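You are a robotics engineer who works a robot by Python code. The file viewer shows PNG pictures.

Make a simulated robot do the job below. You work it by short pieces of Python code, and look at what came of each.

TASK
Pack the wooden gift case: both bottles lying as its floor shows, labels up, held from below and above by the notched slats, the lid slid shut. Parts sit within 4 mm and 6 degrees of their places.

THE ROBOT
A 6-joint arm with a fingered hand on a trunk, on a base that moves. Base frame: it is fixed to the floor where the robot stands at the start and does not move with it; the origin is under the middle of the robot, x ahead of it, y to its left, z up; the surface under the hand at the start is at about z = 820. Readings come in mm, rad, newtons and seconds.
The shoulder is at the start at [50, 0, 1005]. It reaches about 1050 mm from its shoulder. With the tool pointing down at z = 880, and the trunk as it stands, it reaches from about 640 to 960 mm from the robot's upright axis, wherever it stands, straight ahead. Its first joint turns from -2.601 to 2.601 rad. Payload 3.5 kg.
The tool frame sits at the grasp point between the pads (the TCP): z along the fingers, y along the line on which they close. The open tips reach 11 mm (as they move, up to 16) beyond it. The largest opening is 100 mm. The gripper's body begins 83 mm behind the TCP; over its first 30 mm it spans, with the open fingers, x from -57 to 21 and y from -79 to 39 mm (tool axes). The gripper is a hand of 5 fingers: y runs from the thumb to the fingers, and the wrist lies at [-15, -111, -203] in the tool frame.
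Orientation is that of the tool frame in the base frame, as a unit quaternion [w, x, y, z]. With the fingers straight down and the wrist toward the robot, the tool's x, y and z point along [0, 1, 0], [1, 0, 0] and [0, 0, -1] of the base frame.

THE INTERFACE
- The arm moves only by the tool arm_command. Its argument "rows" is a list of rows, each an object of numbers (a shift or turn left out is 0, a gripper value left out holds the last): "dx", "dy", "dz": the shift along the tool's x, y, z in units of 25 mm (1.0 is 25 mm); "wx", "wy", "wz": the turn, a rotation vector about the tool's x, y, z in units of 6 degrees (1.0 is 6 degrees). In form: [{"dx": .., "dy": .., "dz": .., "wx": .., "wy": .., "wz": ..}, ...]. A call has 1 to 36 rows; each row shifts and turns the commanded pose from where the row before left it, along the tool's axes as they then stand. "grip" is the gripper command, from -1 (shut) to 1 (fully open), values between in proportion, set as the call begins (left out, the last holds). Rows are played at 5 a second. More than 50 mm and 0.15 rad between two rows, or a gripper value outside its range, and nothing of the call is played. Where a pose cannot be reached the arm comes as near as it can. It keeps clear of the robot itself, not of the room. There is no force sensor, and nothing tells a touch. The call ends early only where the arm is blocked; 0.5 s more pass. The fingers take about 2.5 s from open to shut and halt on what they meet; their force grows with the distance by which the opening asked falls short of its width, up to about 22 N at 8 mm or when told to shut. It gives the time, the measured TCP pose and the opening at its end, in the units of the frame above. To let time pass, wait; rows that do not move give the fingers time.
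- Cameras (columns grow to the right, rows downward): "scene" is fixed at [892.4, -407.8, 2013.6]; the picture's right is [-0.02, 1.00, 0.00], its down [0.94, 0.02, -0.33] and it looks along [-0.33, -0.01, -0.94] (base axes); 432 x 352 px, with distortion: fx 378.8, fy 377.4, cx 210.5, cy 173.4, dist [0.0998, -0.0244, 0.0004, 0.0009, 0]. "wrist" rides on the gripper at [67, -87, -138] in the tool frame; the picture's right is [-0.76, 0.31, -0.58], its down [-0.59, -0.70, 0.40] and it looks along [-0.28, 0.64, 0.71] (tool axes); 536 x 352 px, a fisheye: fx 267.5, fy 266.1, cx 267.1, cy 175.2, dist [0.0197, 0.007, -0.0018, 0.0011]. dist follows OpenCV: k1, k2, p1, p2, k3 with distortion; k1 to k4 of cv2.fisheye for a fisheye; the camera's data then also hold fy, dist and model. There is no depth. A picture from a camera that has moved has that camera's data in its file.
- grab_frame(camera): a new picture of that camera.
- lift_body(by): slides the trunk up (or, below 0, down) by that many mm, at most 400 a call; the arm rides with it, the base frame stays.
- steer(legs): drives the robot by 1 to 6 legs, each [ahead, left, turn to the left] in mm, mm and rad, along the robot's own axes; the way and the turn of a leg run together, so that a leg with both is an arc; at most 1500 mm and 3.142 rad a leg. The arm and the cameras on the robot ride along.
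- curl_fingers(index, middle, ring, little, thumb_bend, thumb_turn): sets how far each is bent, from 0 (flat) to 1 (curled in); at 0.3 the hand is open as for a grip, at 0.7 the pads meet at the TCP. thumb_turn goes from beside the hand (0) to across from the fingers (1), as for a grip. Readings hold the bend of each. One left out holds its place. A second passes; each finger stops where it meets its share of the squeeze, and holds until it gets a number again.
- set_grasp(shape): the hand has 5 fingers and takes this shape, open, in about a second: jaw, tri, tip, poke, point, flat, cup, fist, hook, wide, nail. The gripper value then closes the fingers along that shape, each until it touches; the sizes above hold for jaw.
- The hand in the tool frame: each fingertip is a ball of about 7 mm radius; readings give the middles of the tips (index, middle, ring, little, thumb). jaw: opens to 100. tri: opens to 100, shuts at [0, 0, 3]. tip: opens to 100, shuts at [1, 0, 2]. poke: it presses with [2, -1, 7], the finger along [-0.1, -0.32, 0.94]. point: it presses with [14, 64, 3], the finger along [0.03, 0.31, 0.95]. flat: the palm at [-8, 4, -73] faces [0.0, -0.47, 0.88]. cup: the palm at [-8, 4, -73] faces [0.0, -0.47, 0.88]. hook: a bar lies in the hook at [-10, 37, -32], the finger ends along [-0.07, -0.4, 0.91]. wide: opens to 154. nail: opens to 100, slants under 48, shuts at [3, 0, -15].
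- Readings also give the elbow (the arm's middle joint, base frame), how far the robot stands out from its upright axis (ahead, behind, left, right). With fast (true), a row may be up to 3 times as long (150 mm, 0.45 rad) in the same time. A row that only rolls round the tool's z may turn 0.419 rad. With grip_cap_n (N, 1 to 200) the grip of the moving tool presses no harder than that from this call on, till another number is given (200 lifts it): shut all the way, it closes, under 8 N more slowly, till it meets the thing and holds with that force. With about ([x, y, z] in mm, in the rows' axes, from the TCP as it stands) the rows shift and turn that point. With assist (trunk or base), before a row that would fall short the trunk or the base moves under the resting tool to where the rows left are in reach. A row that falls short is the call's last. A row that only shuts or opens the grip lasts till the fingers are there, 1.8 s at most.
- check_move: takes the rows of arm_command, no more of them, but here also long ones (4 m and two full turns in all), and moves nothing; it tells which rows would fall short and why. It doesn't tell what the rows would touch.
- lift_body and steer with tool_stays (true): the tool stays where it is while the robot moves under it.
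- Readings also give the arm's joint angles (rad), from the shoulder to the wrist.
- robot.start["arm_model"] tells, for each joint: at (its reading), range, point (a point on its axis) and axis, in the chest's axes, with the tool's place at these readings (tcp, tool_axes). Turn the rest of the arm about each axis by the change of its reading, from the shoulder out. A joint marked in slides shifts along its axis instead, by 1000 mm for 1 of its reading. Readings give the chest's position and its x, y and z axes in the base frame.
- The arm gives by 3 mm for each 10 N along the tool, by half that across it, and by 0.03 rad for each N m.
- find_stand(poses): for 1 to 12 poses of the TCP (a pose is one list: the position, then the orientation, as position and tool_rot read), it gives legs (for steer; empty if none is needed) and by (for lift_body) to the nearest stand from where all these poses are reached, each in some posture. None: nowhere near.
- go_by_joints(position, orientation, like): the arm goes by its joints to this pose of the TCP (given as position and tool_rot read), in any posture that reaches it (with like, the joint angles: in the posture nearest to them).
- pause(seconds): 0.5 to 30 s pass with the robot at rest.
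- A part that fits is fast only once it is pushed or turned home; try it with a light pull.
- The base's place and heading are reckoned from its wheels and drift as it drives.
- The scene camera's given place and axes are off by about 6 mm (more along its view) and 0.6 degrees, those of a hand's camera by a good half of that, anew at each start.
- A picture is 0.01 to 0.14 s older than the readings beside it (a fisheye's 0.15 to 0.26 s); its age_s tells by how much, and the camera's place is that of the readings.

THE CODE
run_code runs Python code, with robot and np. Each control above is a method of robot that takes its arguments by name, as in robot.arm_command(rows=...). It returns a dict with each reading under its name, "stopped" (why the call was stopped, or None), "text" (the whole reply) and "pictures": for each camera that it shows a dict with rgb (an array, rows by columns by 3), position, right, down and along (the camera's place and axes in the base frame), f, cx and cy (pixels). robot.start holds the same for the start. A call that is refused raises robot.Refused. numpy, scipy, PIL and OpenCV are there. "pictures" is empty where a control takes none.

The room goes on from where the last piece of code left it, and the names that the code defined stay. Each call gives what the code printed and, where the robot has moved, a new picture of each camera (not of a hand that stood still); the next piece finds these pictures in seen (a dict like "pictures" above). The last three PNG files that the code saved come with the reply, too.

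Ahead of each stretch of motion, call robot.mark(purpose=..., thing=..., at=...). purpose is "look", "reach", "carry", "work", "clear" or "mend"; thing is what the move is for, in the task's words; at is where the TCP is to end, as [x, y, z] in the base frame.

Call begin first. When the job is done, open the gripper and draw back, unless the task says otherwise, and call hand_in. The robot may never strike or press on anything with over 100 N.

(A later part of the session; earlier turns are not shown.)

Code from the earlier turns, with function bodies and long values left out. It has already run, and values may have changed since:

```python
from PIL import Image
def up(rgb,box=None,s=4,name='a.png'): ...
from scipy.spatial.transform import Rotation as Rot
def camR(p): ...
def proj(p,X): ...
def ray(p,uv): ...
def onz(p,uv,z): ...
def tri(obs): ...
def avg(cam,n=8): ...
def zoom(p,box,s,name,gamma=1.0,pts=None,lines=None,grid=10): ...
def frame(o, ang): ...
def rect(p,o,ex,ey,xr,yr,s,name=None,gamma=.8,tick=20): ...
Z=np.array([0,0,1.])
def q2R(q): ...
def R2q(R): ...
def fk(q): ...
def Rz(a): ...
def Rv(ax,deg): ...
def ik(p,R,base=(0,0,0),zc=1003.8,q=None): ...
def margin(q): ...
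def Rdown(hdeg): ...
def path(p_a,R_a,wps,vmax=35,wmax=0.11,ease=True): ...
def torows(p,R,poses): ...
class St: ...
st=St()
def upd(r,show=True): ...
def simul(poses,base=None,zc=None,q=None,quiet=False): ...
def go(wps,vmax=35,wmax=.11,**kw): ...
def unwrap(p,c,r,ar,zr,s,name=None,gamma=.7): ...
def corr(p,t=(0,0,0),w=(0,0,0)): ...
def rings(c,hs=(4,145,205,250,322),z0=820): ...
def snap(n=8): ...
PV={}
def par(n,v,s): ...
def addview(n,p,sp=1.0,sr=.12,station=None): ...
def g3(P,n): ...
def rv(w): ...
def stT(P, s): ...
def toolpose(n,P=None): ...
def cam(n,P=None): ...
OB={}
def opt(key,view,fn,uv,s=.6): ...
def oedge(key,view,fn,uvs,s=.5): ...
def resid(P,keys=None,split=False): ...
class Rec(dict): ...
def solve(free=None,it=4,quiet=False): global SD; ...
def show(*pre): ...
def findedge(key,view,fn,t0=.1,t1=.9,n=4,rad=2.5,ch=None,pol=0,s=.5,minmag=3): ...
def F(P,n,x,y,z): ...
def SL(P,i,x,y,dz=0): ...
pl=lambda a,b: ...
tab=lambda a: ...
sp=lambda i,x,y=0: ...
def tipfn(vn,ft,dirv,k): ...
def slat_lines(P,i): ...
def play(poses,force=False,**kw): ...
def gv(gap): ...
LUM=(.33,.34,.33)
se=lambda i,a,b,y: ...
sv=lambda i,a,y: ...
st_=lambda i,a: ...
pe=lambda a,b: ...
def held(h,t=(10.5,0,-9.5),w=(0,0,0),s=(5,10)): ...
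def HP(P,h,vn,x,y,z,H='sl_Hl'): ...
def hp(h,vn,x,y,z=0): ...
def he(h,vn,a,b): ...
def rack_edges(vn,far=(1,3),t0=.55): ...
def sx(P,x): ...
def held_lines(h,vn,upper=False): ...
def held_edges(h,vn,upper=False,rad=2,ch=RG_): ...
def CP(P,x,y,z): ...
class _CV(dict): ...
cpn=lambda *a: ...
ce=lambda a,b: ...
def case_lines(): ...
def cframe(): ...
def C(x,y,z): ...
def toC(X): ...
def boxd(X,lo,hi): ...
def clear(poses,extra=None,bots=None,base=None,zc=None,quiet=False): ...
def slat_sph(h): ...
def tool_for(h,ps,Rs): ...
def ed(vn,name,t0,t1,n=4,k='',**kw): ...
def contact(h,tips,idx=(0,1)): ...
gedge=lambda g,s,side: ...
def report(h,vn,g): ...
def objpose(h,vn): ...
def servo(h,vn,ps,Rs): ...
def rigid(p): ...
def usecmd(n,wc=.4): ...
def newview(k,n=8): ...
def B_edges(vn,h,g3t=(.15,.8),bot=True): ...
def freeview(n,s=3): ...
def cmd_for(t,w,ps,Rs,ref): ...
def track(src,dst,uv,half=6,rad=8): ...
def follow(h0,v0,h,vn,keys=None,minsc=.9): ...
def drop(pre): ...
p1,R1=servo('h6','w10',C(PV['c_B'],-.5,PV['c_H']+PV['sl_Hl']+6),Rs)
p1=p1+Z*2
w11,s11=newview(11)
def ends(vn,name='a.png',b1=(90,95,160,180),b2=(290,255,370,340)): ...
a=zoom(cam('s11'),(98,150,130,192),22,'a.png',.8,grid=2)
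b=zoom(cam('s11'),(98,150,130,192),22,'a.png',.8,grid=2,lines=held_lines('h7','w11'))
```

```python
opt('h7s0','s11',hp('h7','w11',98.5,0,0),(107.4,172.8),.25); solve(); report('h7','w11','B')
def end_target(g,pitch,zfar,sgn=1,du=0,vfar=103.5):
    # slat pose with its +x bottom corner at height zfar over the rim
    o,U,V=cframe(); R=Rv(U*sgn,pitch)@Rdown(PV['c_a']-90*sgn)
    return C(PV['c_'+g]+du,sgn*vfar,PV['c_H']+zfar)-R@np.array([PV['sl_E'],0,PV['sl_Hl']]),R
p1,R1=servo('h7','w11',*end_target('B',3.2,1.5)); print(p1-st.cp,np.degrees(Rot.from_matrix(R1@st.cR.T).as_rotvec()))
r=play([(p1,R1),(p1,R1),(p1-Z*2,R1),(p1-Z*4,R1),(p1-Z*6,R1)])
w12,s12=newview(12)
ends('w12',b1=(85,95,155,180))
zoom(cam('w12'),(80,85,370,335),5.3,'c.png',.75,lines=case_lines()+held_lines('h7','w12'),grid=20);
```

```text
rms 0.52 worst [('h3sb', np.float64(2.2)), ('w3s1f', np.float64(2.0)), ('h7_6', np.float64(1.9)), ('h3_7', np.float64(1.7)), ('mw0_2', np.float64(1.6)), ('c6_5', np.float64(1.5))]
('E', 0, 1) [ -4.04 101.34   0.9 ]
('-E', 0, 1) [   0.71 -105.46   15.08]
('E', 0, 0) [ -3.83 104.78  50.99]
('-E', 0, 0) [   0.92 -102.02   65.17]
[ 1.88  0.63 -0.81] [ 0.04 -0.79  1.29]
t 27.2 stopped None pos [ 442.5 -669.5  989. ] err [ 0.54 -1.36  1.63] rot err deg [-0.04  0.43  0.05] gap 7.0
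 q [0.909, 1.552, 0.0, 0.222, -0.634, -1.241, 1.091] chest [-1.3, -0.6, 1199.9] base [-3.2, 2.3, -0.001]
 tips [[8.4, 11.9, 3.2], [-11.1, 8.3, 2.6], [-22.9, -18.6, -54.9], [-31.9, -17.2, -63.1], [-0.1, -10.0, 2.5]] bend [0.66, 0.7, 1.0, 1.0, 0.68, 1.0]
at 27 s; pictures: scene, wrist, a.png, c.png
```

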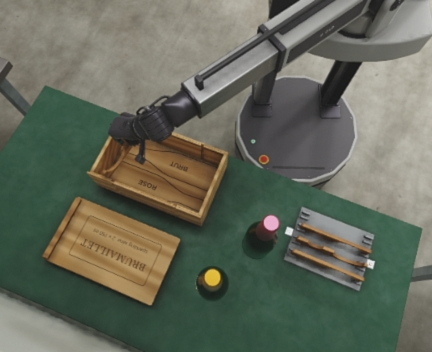

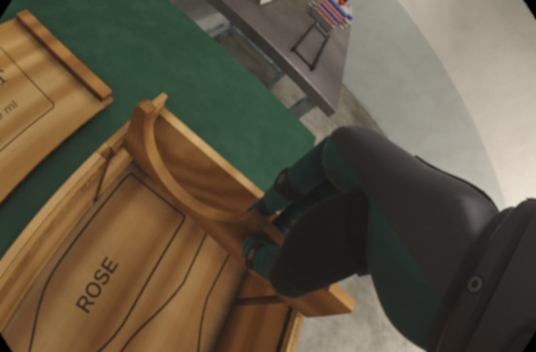

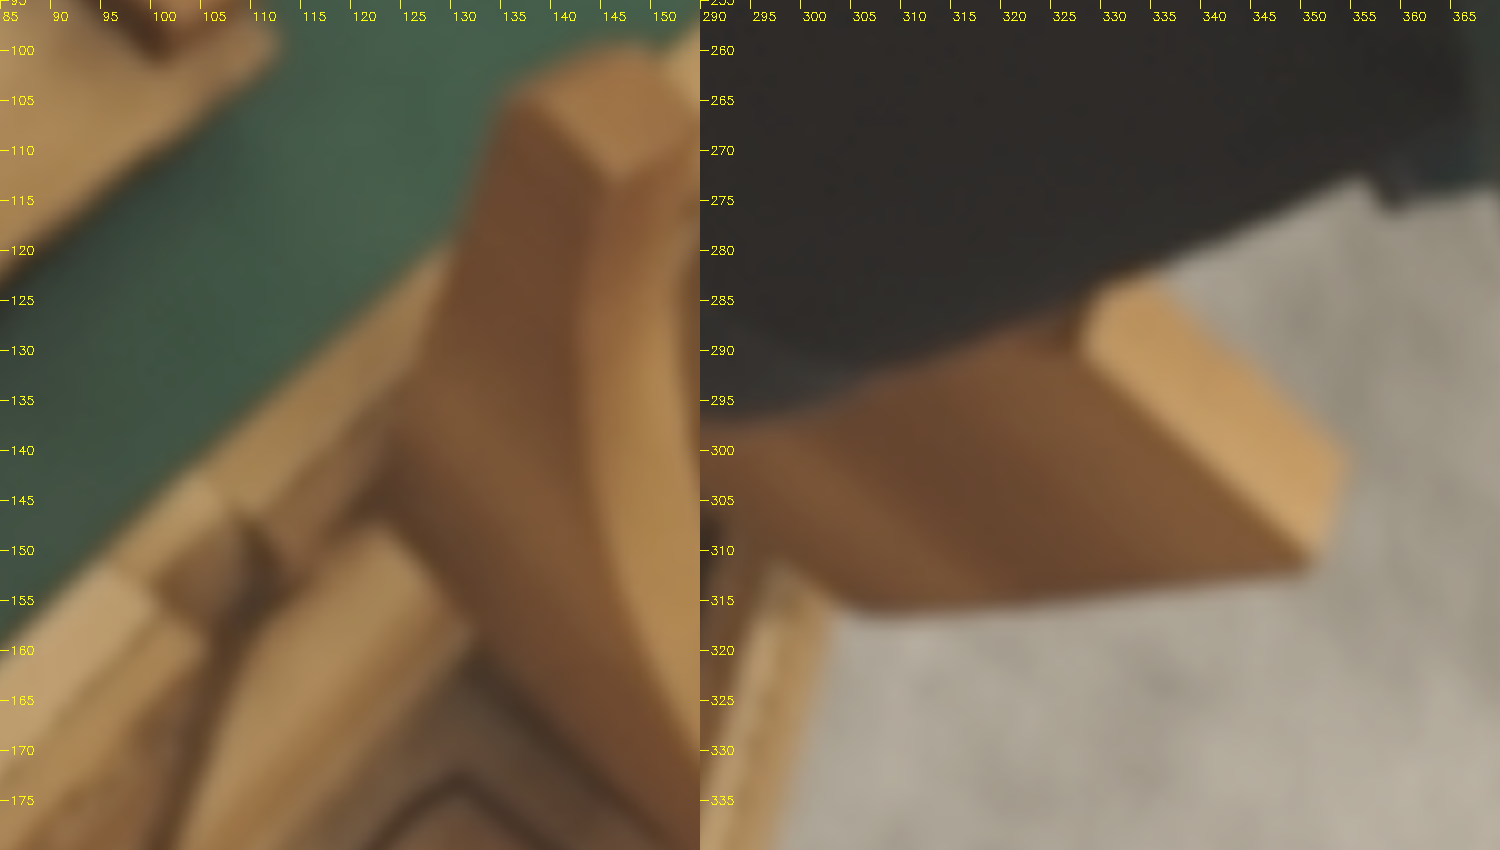

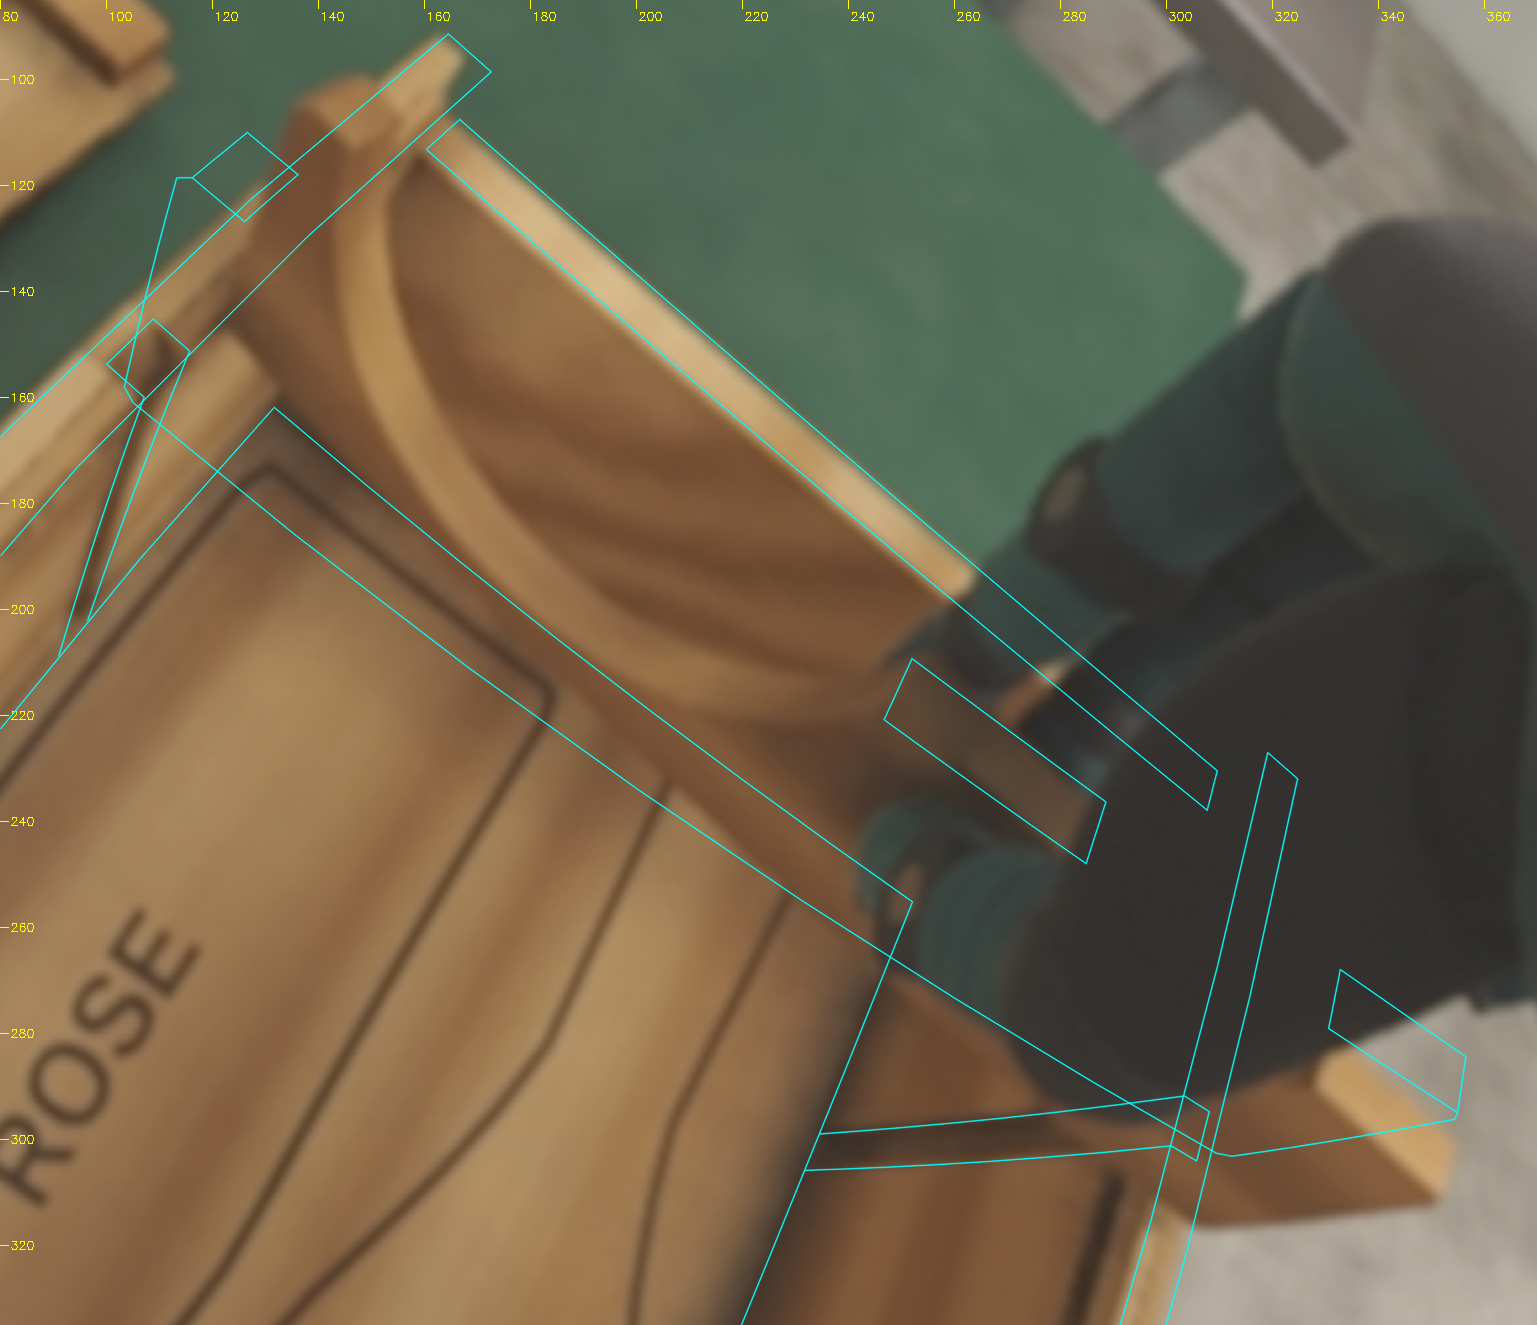

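```python
r=robot.curl_fingers(ring=1.0,little=1.0); upd(r); print(r['text'])
w13,s13=newview(13)
ends('w13',b1=(100,90,170,175))
```

```text
t 28.1 stopped None pos [ 442.7 -669.3  989.1] err [ 0.74 -1.16  1.73] rot err deg [-0.04  0.43  0.05] gap 7.3
 q [0.909, 1.552, 0.0, 0.222, -0.634, -1.243, 1.089] chest [-1.3, -0.6, 1199.9] base [-3.2, 2.3, -0.001]
 tips [[8.4, 11.9, 3.2], [-11.1, 8.3, 2.6], [-23.0, -22.1, -50.4], [-31.4, -18.0, -58.6], [-0.1, -10.0, 2.5]] bend [0.68, 0.7, 0.99, 1.0, 0.68, 1.0]
time: 28.1
position: [442.7, -669.3, 989.1]
tool_rot: [0.017, 0.986, -0.165, -0.033]
finger_gap: 7.3
shape: fingers
bend: [0.68, 0.7, 0.99, 1.0, 0.68, 1.0]
fingertips: [[8.4, 11.9, 3.2], [-11.1, 8.3, 2.6], [-23.0, -22.1, -50.4], [-31.4, -18.0, -58.6], [-0.1, -10.0, 2.5]]
joint angles: [0.909, 1.552, 0.0, 0.222, -0.634, -1.243, 1.089]
elbow: [420.3, -472.7, 1192.2]
trunk travel left (down, up): [-695.0, 15.0]
robot x, y, heading: [-3.2, 2.3, -0.001]
stands out: [570.0, 310.0, 310.0, 710.0]
chest position: [-1.3, -0.6, 1199.9]
chest axes: [[1.0, 0.0, 0.0011], [0.0, 1.0, 0.0006], [-0.0011, -0.0006, 1.0]]
at 28 s; pictures: scene, wrist, a.png
```

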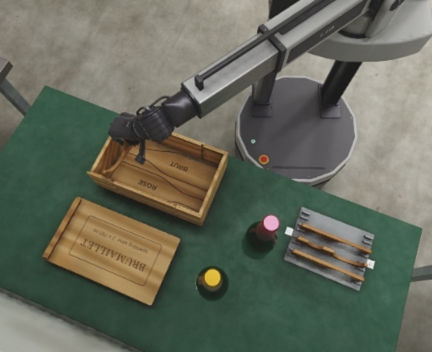

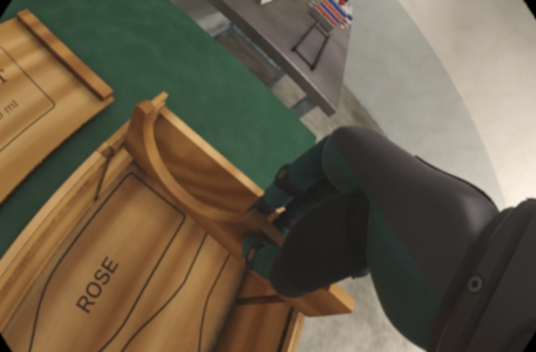

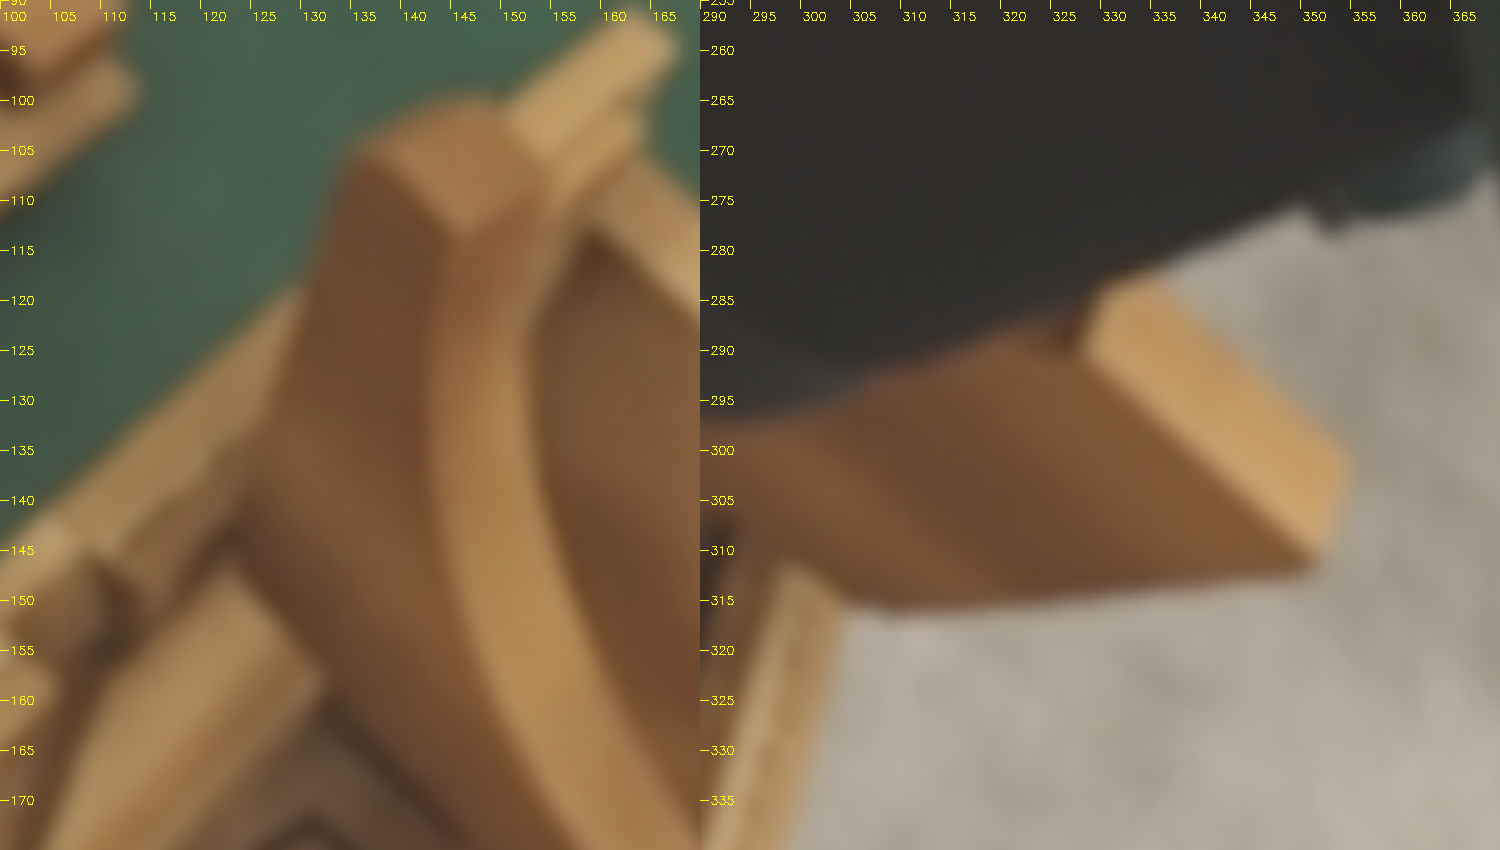

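```python
held('h8',g3(PV,'h5t'),(1,-1,11)); contact('h8',w13['r']['fingertips'])
for j,(a,uv) in enumerate([(('d',-1),(146.5,113.7)),(('Lb',-1),(137.8,105)),(('Lb',1),(148.5,99)),(('a',-1),(328.2,290)),(('-Lb',-1),(351.8,311.2)),(('-Lb',1),(355.5,300.3)),(('-Lb',-1,1),(306.5,316.7))]): opt('h8_%d'%j,'w13',hp('h8','w13',*a),uv,.8)
solve()
for _ in range(2):
    B_edges('w13','h8',(.15,.8)); drop('h8b3'); drop('w13far2'); drop('w13endm'); ed('w13','endm',.15,.55); ed('w13','endmi',.15,.55)
    findedge('h8vp','w13',he('h8','w13',('E',-1,0),('E',-1,1)),.05,.3,2,ch=(1,0,-1),rad=2); solve()
show('h8','w13'); report('h8','w13','B')
a=zoom(cam('s13'),(94,150,126,192),22,'a.png',.8,grid=2)
b=zoom(cam('s13'),(94,150,126,192),22,'a.png',.8,grid=2,lines=held_lines('h8','w13'))
Image.fromarray(np.hstack([a,b])).save('a.png')
zoom(cam('w13'),(80,85,370,335),5.3,'c.png',.75,lines=case_lines()+held_lines('h8','w13'),grid=20);
```

```text
rms 0.51 worst [('h3sb', np.float64(2.2)), ('w3s1f', np.float64(2.0)), ('h7_6', np.float64(1.8)), ('mw0_2', np.float64(1.6)), ('h3_7', np.float64(1.6)), ('c6_5', np.float64(1.5))]
rms 0.51 worst [('h3sb', np.float64(2.2)), ('w3s1f', np.float64(2.0)), ('h7_6', np.float64(1.8)), ('h3_7', np.float64(1.6)), ('mw0_2', np.float64(1.6)), ('c6_5', np.float64(1.5))]
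rms 0.51 worst [('h3sb', np.float64(2.2)), ('w3s1f', np.float64(2.0)), ('h7_6', np.float64(1.8)), ('h3_7', np.float64(1.6)), ('mw0_2', np.float64(1.6)), ('c6_5', np.float64(1.5))]
w13tx=-1.41±0.40  w13wx=-0.01±0.11  w13ty=0.86±0.42  w13wy=0.00±0.11  w13tz=-1.12±0.39  w13wz=-0.15±0.09  h8tx=9.54±0.90  h8wx=2.46±0.46  h8ty=3.27±0.65  h8wy=-0.54±0.56  h8tz=-10.60±1.26  h8wz=10.97±0.39
('E', 0, 1) [-18.48  98.71  -4.63]
('-E', 0, 1) [  15.77 -105.3     8.47]
('E', 0, 0) [-18.35 101.94  45.36]
('-E', 0, 0) [  15.9  -102.07   58.46]
at 28 s; pictures: a.png, c.png
```

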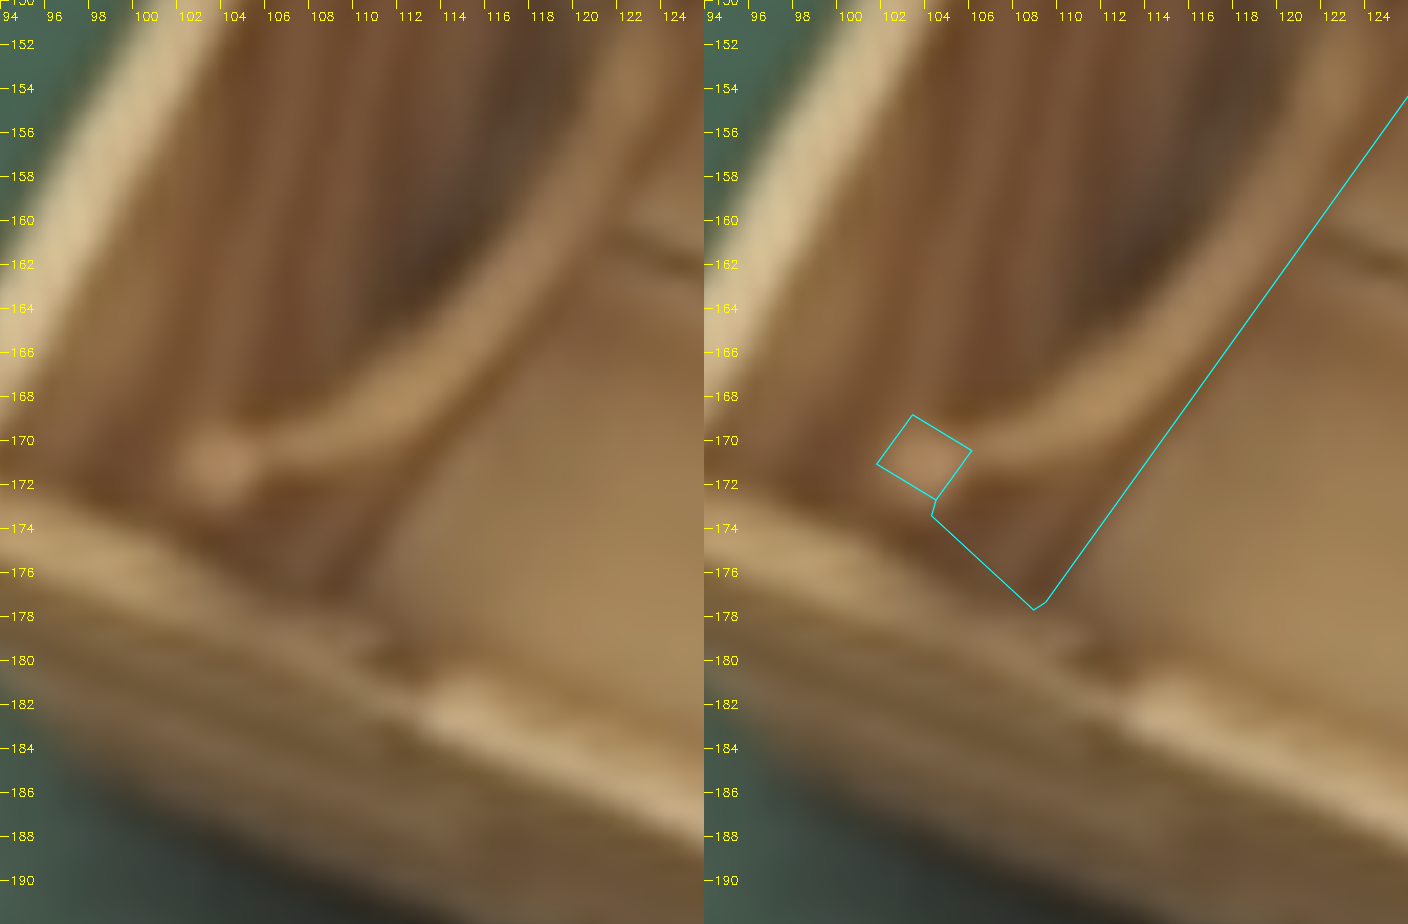

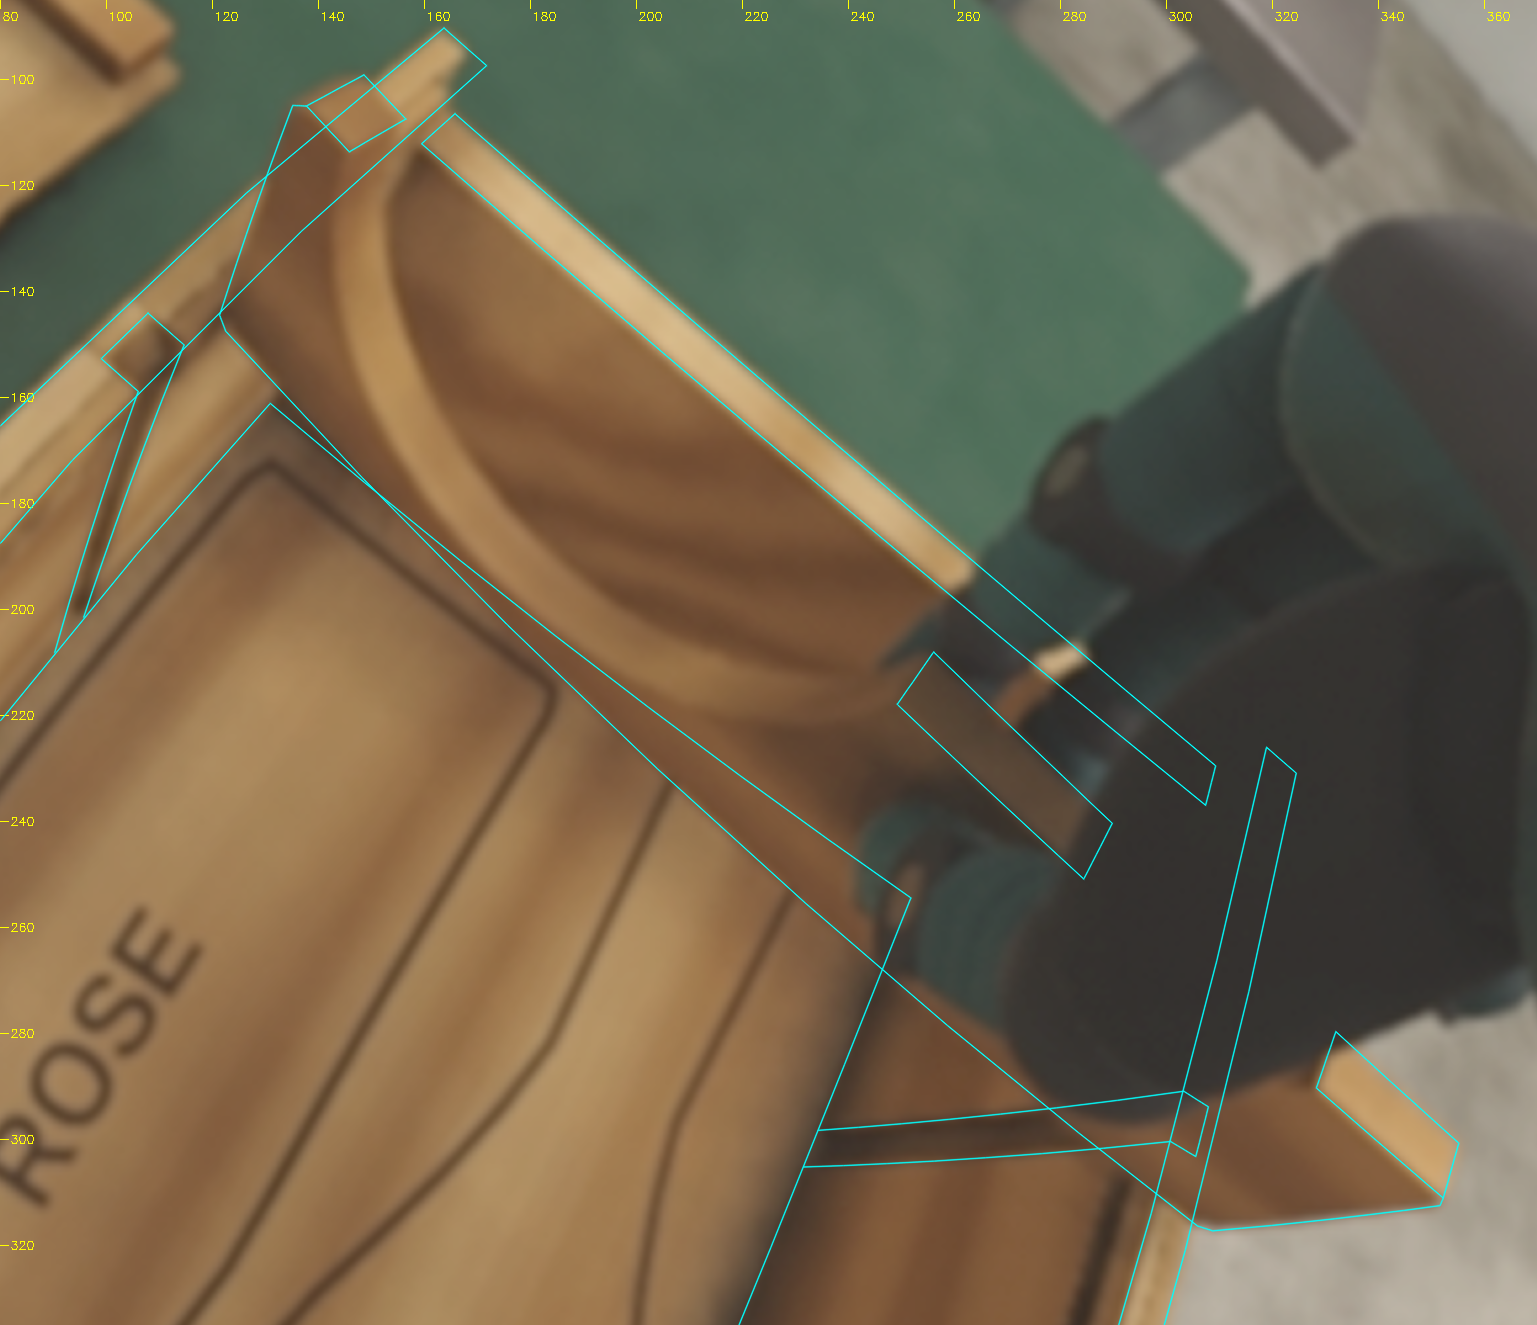

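```python
opt('h8s0','s13',hp('h8','w13',98.5,0,0),(103.9,171.1),.25); solve(); report('h8','w13','B')
p1,R1=servo('h8','w13',*end_target('B',2.5,4)); print(p1-st.cp,np.degrees(Rot.from_matrix(R1@st.cR.T).as_rotvec()))
r=play([(st.cp+Z*4,st.cR),(st.cp+Z*8,st.cR)]+path(st.cp+Z*8,st.cR,[(p1,R1)],10,.06))
w14,s14=newview(14)
ends('w14',b1=(100,90,170,175))
zoom(cam('w14'),(80,85,370,335),5.3,'c.png',.75,lines=case_lines()+held_lines('h8','w14'),grid=20)
a=zoom(cam('s14'),(98,150,130,192),22,'b.png',.8,grid=2)
b=zoom(cam('s14'),(98,150,130,192),22,'b.png',.8,grid=2,lines=held_lines('h8','w14'))
Image.fromarray(np.hstack([a,b])).save('b.png')
```

```text
rms 0.51 worst [('h3sb', np.float64(2.2)), ('w3s1f', np.float64(2.0)), ('h7_6', np.float64(1.8)), ('h3_7', np.float64(1.6)), ('mw0_2', np.float64(1.6)), ('c6_5', np.float64(1.5))]
('E', 0, 1) [-18.46  98.71  -4.68]
('-E', 0, 1) [  15.84 -105.18    8.62]
('E', 0, 0) [-18.31 101.99  45.29]
('-E', 0, 0) [  15.99 -101.9    58.59]
[ 1.79 -1.14  6.4 ] [ 0.21 -1.41  9.51]
t 29.9 stopped None pos [ 446.  -670.3  993.9] err [ 2.25 -1.03  0.13] rot err deg [-0.16  0.01  0.39] gap 7.3
 q [0.935, 1.562, 0.0, 0.206, -0.543, -1.126, 0.916] chest [-1.1, -0.7, 1199.9] base [-3.2, 2.3, -0.001]
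 tips [[8.4, 11.9, 3.2], [-11.1, 8.3, 2.6], [-23.0, -22.1, -50.4], [-31.4, -18.0, -58.6], [-0.1, -10.0, 2.5]] bend [0.68, 0.7, 0.99, 1.0, 0.68, 1.0]
at 30 s; pictures: scene, wrist, a.png, c.png, b.png
```

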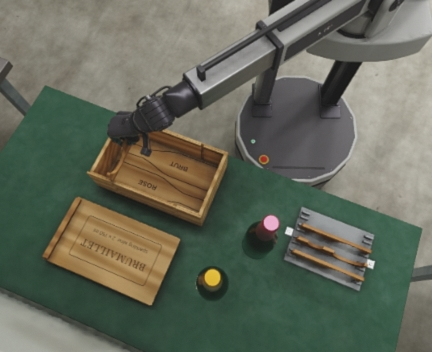

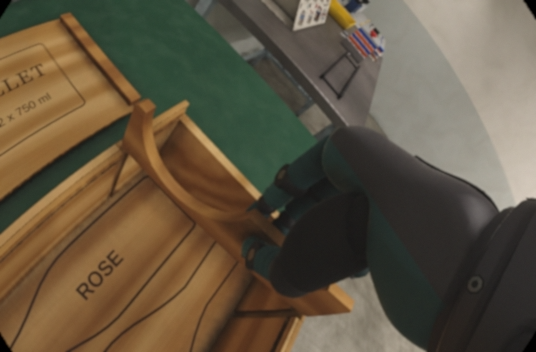

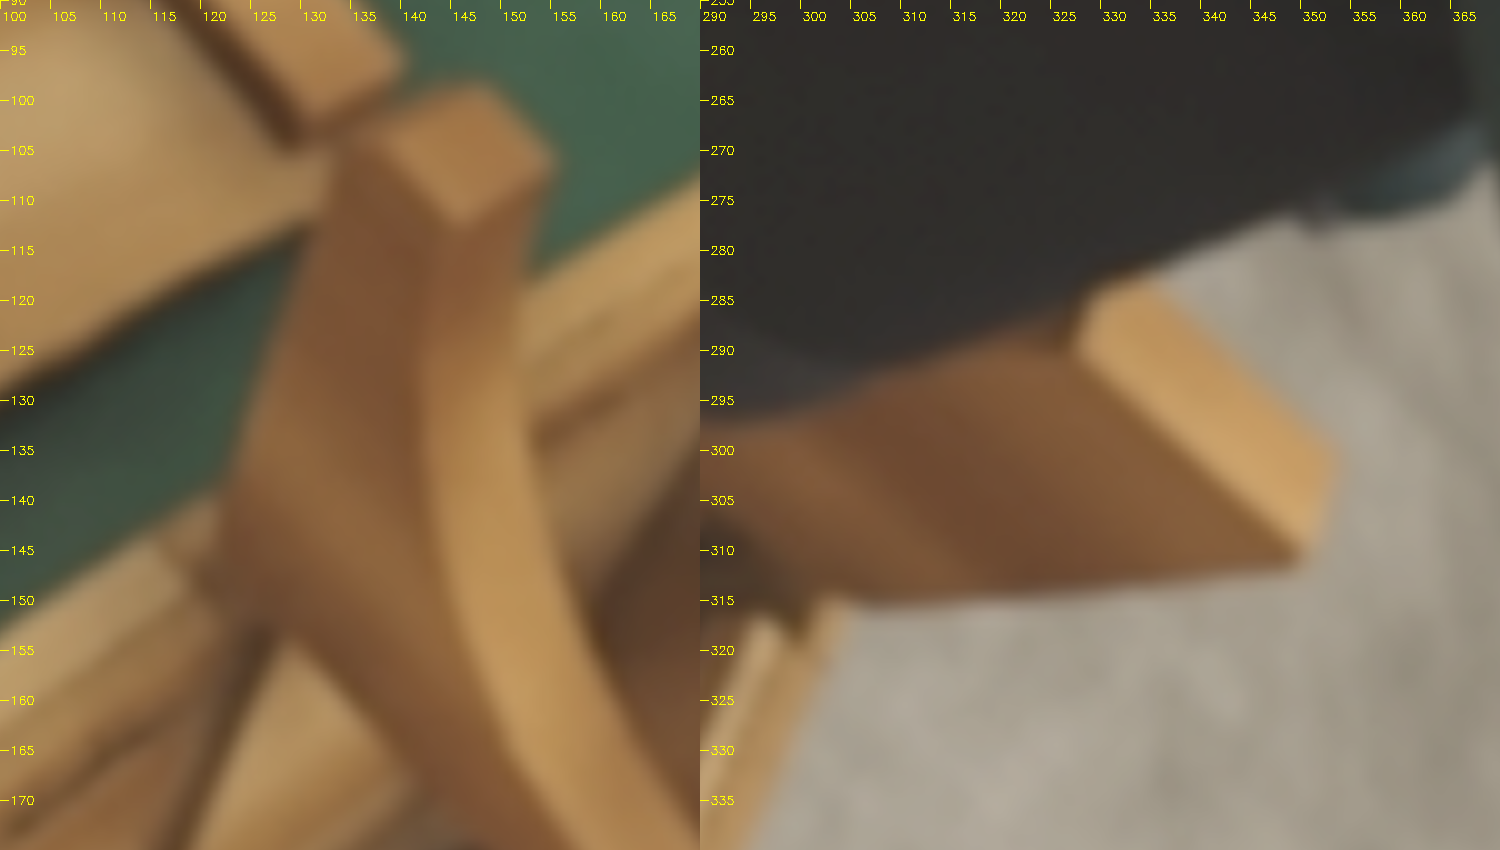

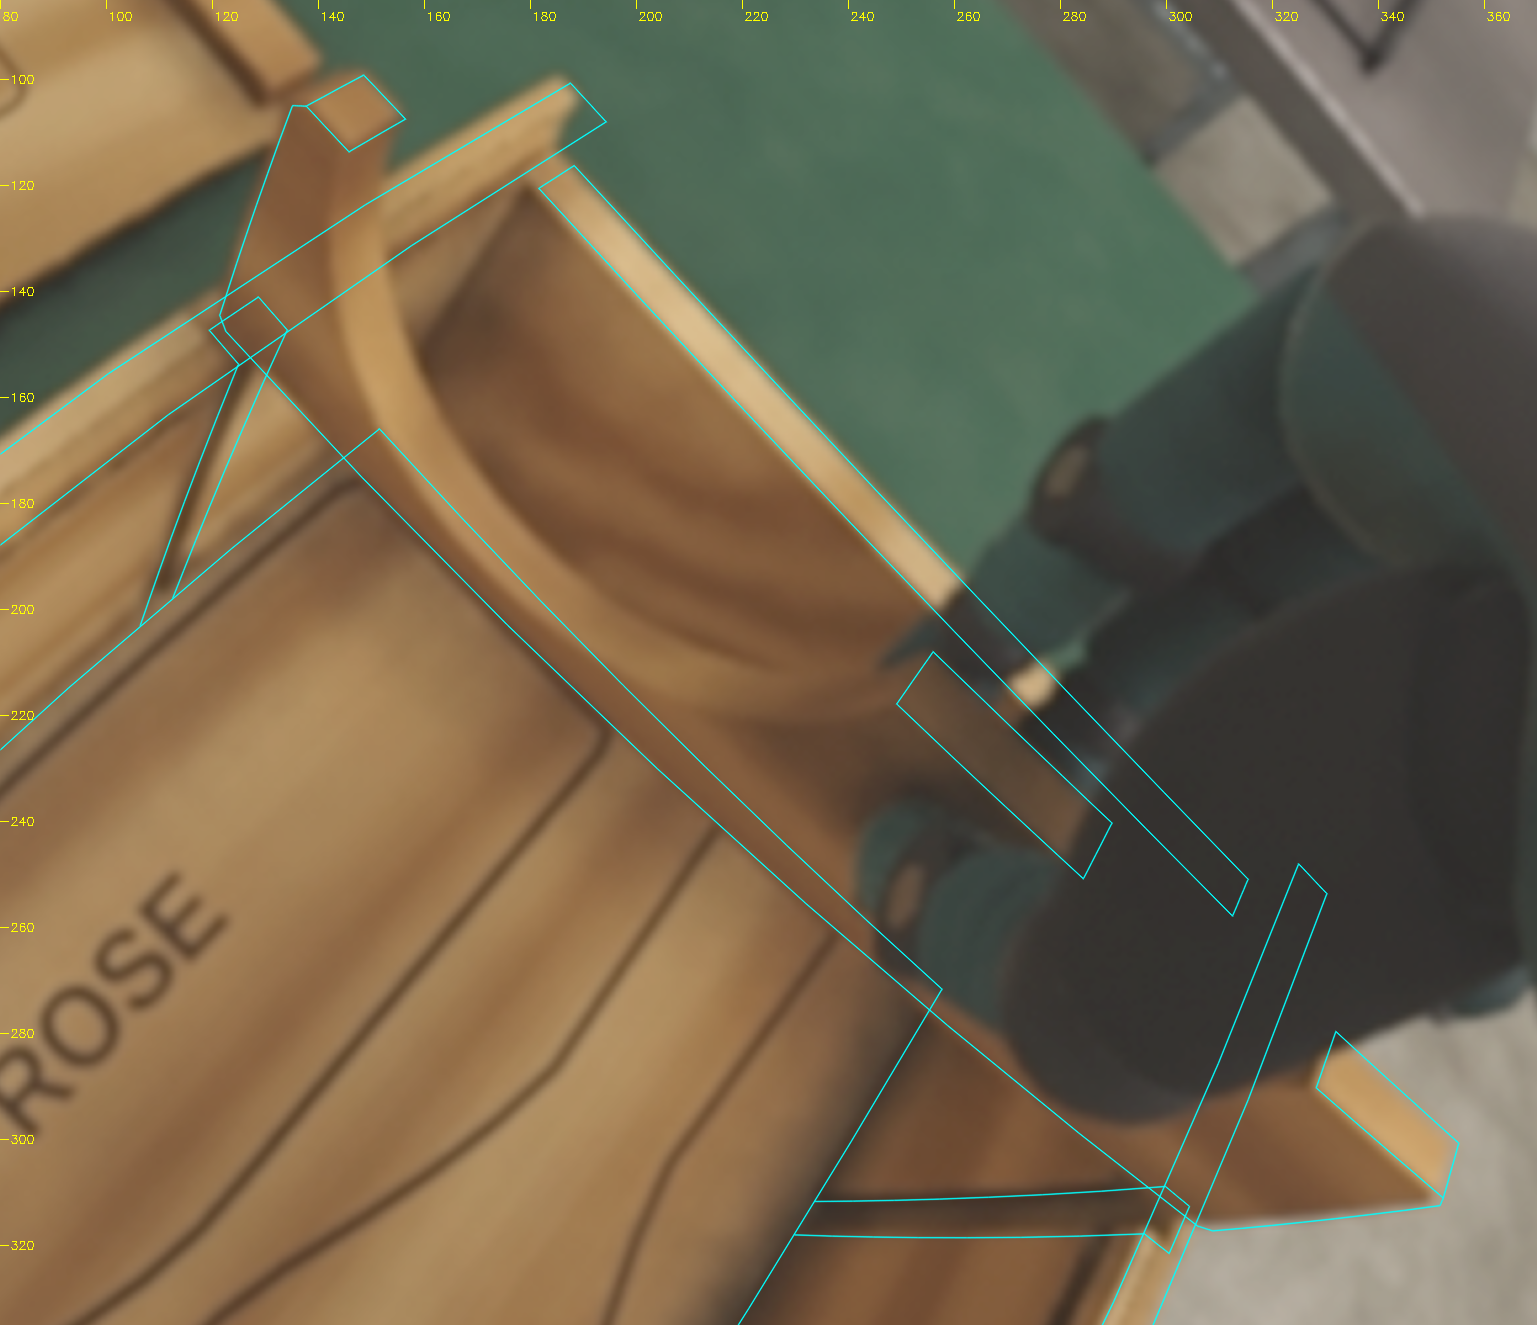

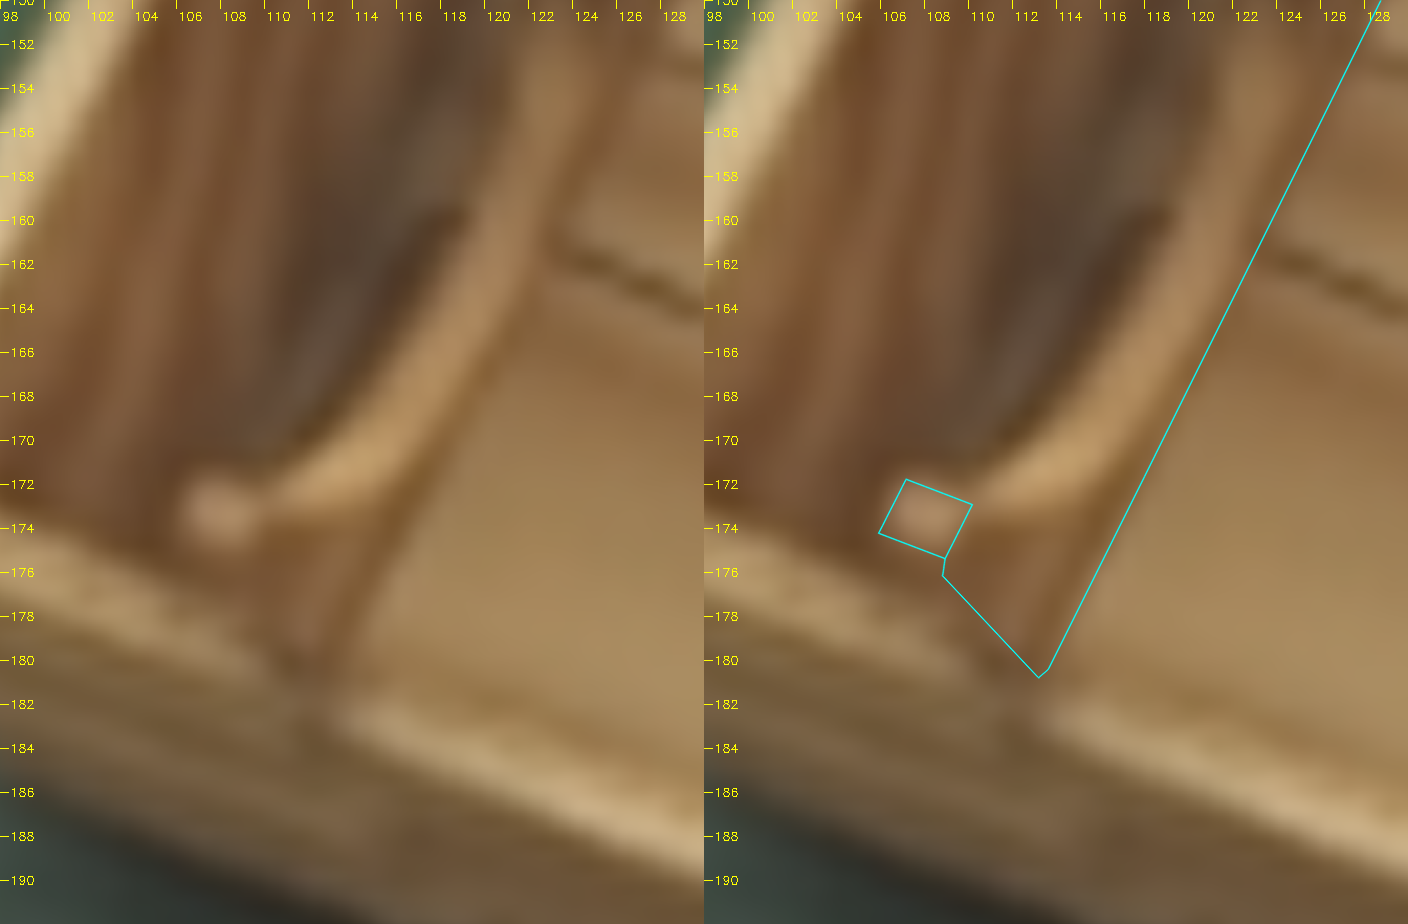

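```python
CN='c'
def CPn(P,n,x,y,z):
    ev=lambda e: eval(e,{},_CV(P)) if isinstance(e,str) else e
    return F(P,n,ev(x),ev(y),ev(z))
def newcase(n,s=3,sa=1):
    global CN
    for k,sg in (('x',s),('y',s),('a',sa)): par(n+'_'+k,PV[CN+'_'+k],sg)
    CN=n
def cpn(*a):
    n=CN; return lambda P:CPn(P,n,*a)
def ce(a,b):
    n=CN; return lambda P:(CPn(P,n,*a),CPn(P,n,*b))
EDG=dict(far=(('L','W','H'),('-L','W','H')),near=(('L','-W','H'),('-L','-W','H')),endp=(('L','W','H'),('L','-W','H')),endm=(('-L','W','E'),('-L','-W','E')),fari=(('L','W-T','H'),('-L','W-T','H')),neari=(('L','-W+T','H'),('-L','-W+T','H')),endpi=(('L-TE','W','H'),('L-TE','-W','H')),endmi=(('-L+TE','W','E'),('-L+TE','-W','E')))
def ed(vn,name,t0,t1,n=4,k='',**kw): kw.setdefault('ch',LUM); return findedge(vn+name+k,vn,ce(*EDG[name]),t0,t1,n,**kw)
def cframe():
    a=np.radians(PV[CN+'_a']); return np.array([PV[CN+'_x'],PV[CN+'_y'],PV['zt']]),np.array([-np.sin(a),np.cos(a),0]),np.array([np.cos(a),np.sin(a),0])
def ca(): return PV[CN+'_a']
def case_lines():
    f=lambda *a:CPn(PV,CN,*a); L=[]
    L.append([f('-L','W','H'),f('L','W','H'),f('L','-W','H'),f('-L','-W','H'),f('-L','-W+T','H'),f('L-TE','-W+T','H'),f('L-TE','W-T','H'),f('-L','W-T','H'),f('-L','W','H')])
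    L.append([f('-L','W-T','E'),f('-L','-W+T','E'),f('-L+TE','-W+T','E'),f('-L+TE','W-T','E'),f('-L','W-T','E')])
    for g in 'AB':
        for s in '+-':
            i='%s(W-T)'%s; o='%s(W-T+gd)'%s
            L.append([f(g+'-gw',i,'F'),f(g+'-gw',i,'H'),f(g+'-gw',o,'H'),f(g+'+gw',o,'H'),f(g+'+gw',i,'H'),f(g+'+gw',i,'F')])
    return L
def end_target(g,pitch,zfar,sgn=1,du=0,vfar=103.5):
    o,U,V=cframe(); R=Rv(U*sgn,pitch)@Rdown(ca()-90*sgn)
    return C(PV['c_'+g]+du,sgn*vfar,PV['c_H']+zfar)-R@np.array([PV['sl_E'],0,PV['sl_Hl']]),R
def scene_case(vn,near=(.05,.4),endm=(.12,.5),far=(.03,.97),endp=(.05,.95),rad=1.8):
    if far: ed(vn,'far',*far,6,rad=rad); findedge(vn+'farb',vn,ce(('L','W',0),('-L','W',0)),*far,6,rad=rad,ch=(1,-.5,0),s=.8)
    if endp: ed(vn,'endp',*endp,rad=1.2); ed(vn,'endpi',max(endp[0],.1),min(endp[1],.9),rad=rad)
    if endm: ed(vn,'endm',*endm,rad=2); ed(vn,'endmi',*endm,rad=2)
    if near: ed(vn,'near',*near,4,ch=(1,0,-1),rad=rad); ed(vn,'neari',*near,4,rad=rad)
# views 11 and 13 may have been taken while the case was moving: keep only the slat's marks from them
for vn in ('w13',):
    for k in list(OB):
        if k.startswith(vn): OB.pop(k)
newcase('c2')
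held('h9',g3(PV,'h8t'),g3(PV,'h8w')); contact('h9',w14['r']['fingertips'])
for j,(a,uv) in enumerate([(('d',-1),(146,113)),(('d',1),(156,106.2)),(('Lb',-1),(137.6,104)),(('Lb',1),(148.3,98)),(('a',-1),(327.5,290.2)),(('-Lb',-1),(350.7,311)),(('-Lb',1),(354.3,300.3)),(('E',-1,.96),(121,144.5))]): opt('h9_%d'%j,'w14',hp('h9','w14',*a),uv,.8)
opt('h9s0','s14',hp('h9','w14',98.5,0,0),(108.05,173.35),.25)
opt('c14_0','w14',cpn('B+gw','-W+T','H'),(295.8,316.3),.7); opt('c14_1','w14',cpn('B+gw','-W+T-gd','H'),(300.5,320),.7); opt('c14_2','w14',cpn('B+gw','W-T+gd','H'),(116.5,145),.7); opt('c14_3','w14',cpn('-L','W','H'),(185,99),.7)
scene_case('s14',near=(.05,.3)); solve()
for _ in range(2): B_edges('w14','h9'); scene_case('s14',near=(.05,.3)); solve()
show('c_x','c_y','c_a','c2','h8','h9','w14'); report('h9','w14','B')
zoom(cam('w14'),(80,85,370,335),5.3,'c.png',.75,lines=case_lines()+held_lines('h9','w14'),grid=20);
```

```text
rms 0.5 worst [('h3sb', np.float64(2.2)), ('w3s1f', np.float64(2.0)), ('h7_6', np.float64(1.8)), ('h3_7', np.float64(1.6)), ('mw0_2', np.float64(1.6)), ('c6_5', np.float64(1.5))]
rms 0.5 worst [('h3sb', np.float64(2.2)), ('w3s1f', np.float64(2.0)), ('h7_6', np.float64(1.8)), ('h3_7', np.float64(1.6)), ('mw0_2', np.float64(1.6)), ('c6_5', np.float64(1.5))]
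rms 0.5 worst [('h3sb', np.float64(2.2)), ('w3s1f', np.float64(2.0)), ('h7_6', np.float64(1.8)), ('h3_7', np.float64(1.6)), ('mw0_2', np.float64(1.6)), ('c6_5', np.float64(1.5))]
c_x=486.73±0.69  c_y=-580.04±0.65  c_a=-20.79±0.12  h8tx=9.50±0.80  h8wx=2.38±0.44  h8ty=3.15±0.62  h8wy=-0.43±0.47  h8tz=-10.80±1.22  h8wz=10.95±0.32  w14tx=-1.10±0.50  w14wx=-0.02±0.10  w14ty=0.58±0.50  w14wy=-0.02±0.11  w14tz=-0.62±0.38  w14wz=-0.13±0.11  c2_x=487.66±0.73  c2_y=-580.43±0.70  c2_a=-20.39±0.15  h9tx=9.32±0.77  h9wx=1.97±0.50  h9ty=2.92±0.59  h9wy=0.41±0.36  h9tz=-10.95±1.20  h9wz=10.52±0.27
('E', 0, 1) [  0.11 104.29   5.45]
('-E', 0, 1) [  -1.7  -103.02    9.09]
('E', 0, 0) [  0.35 105.17  55.61]
('-E', 0, 0) [  -1.47 -102.14   59.25]
at 30 s; pictures: c.png
```

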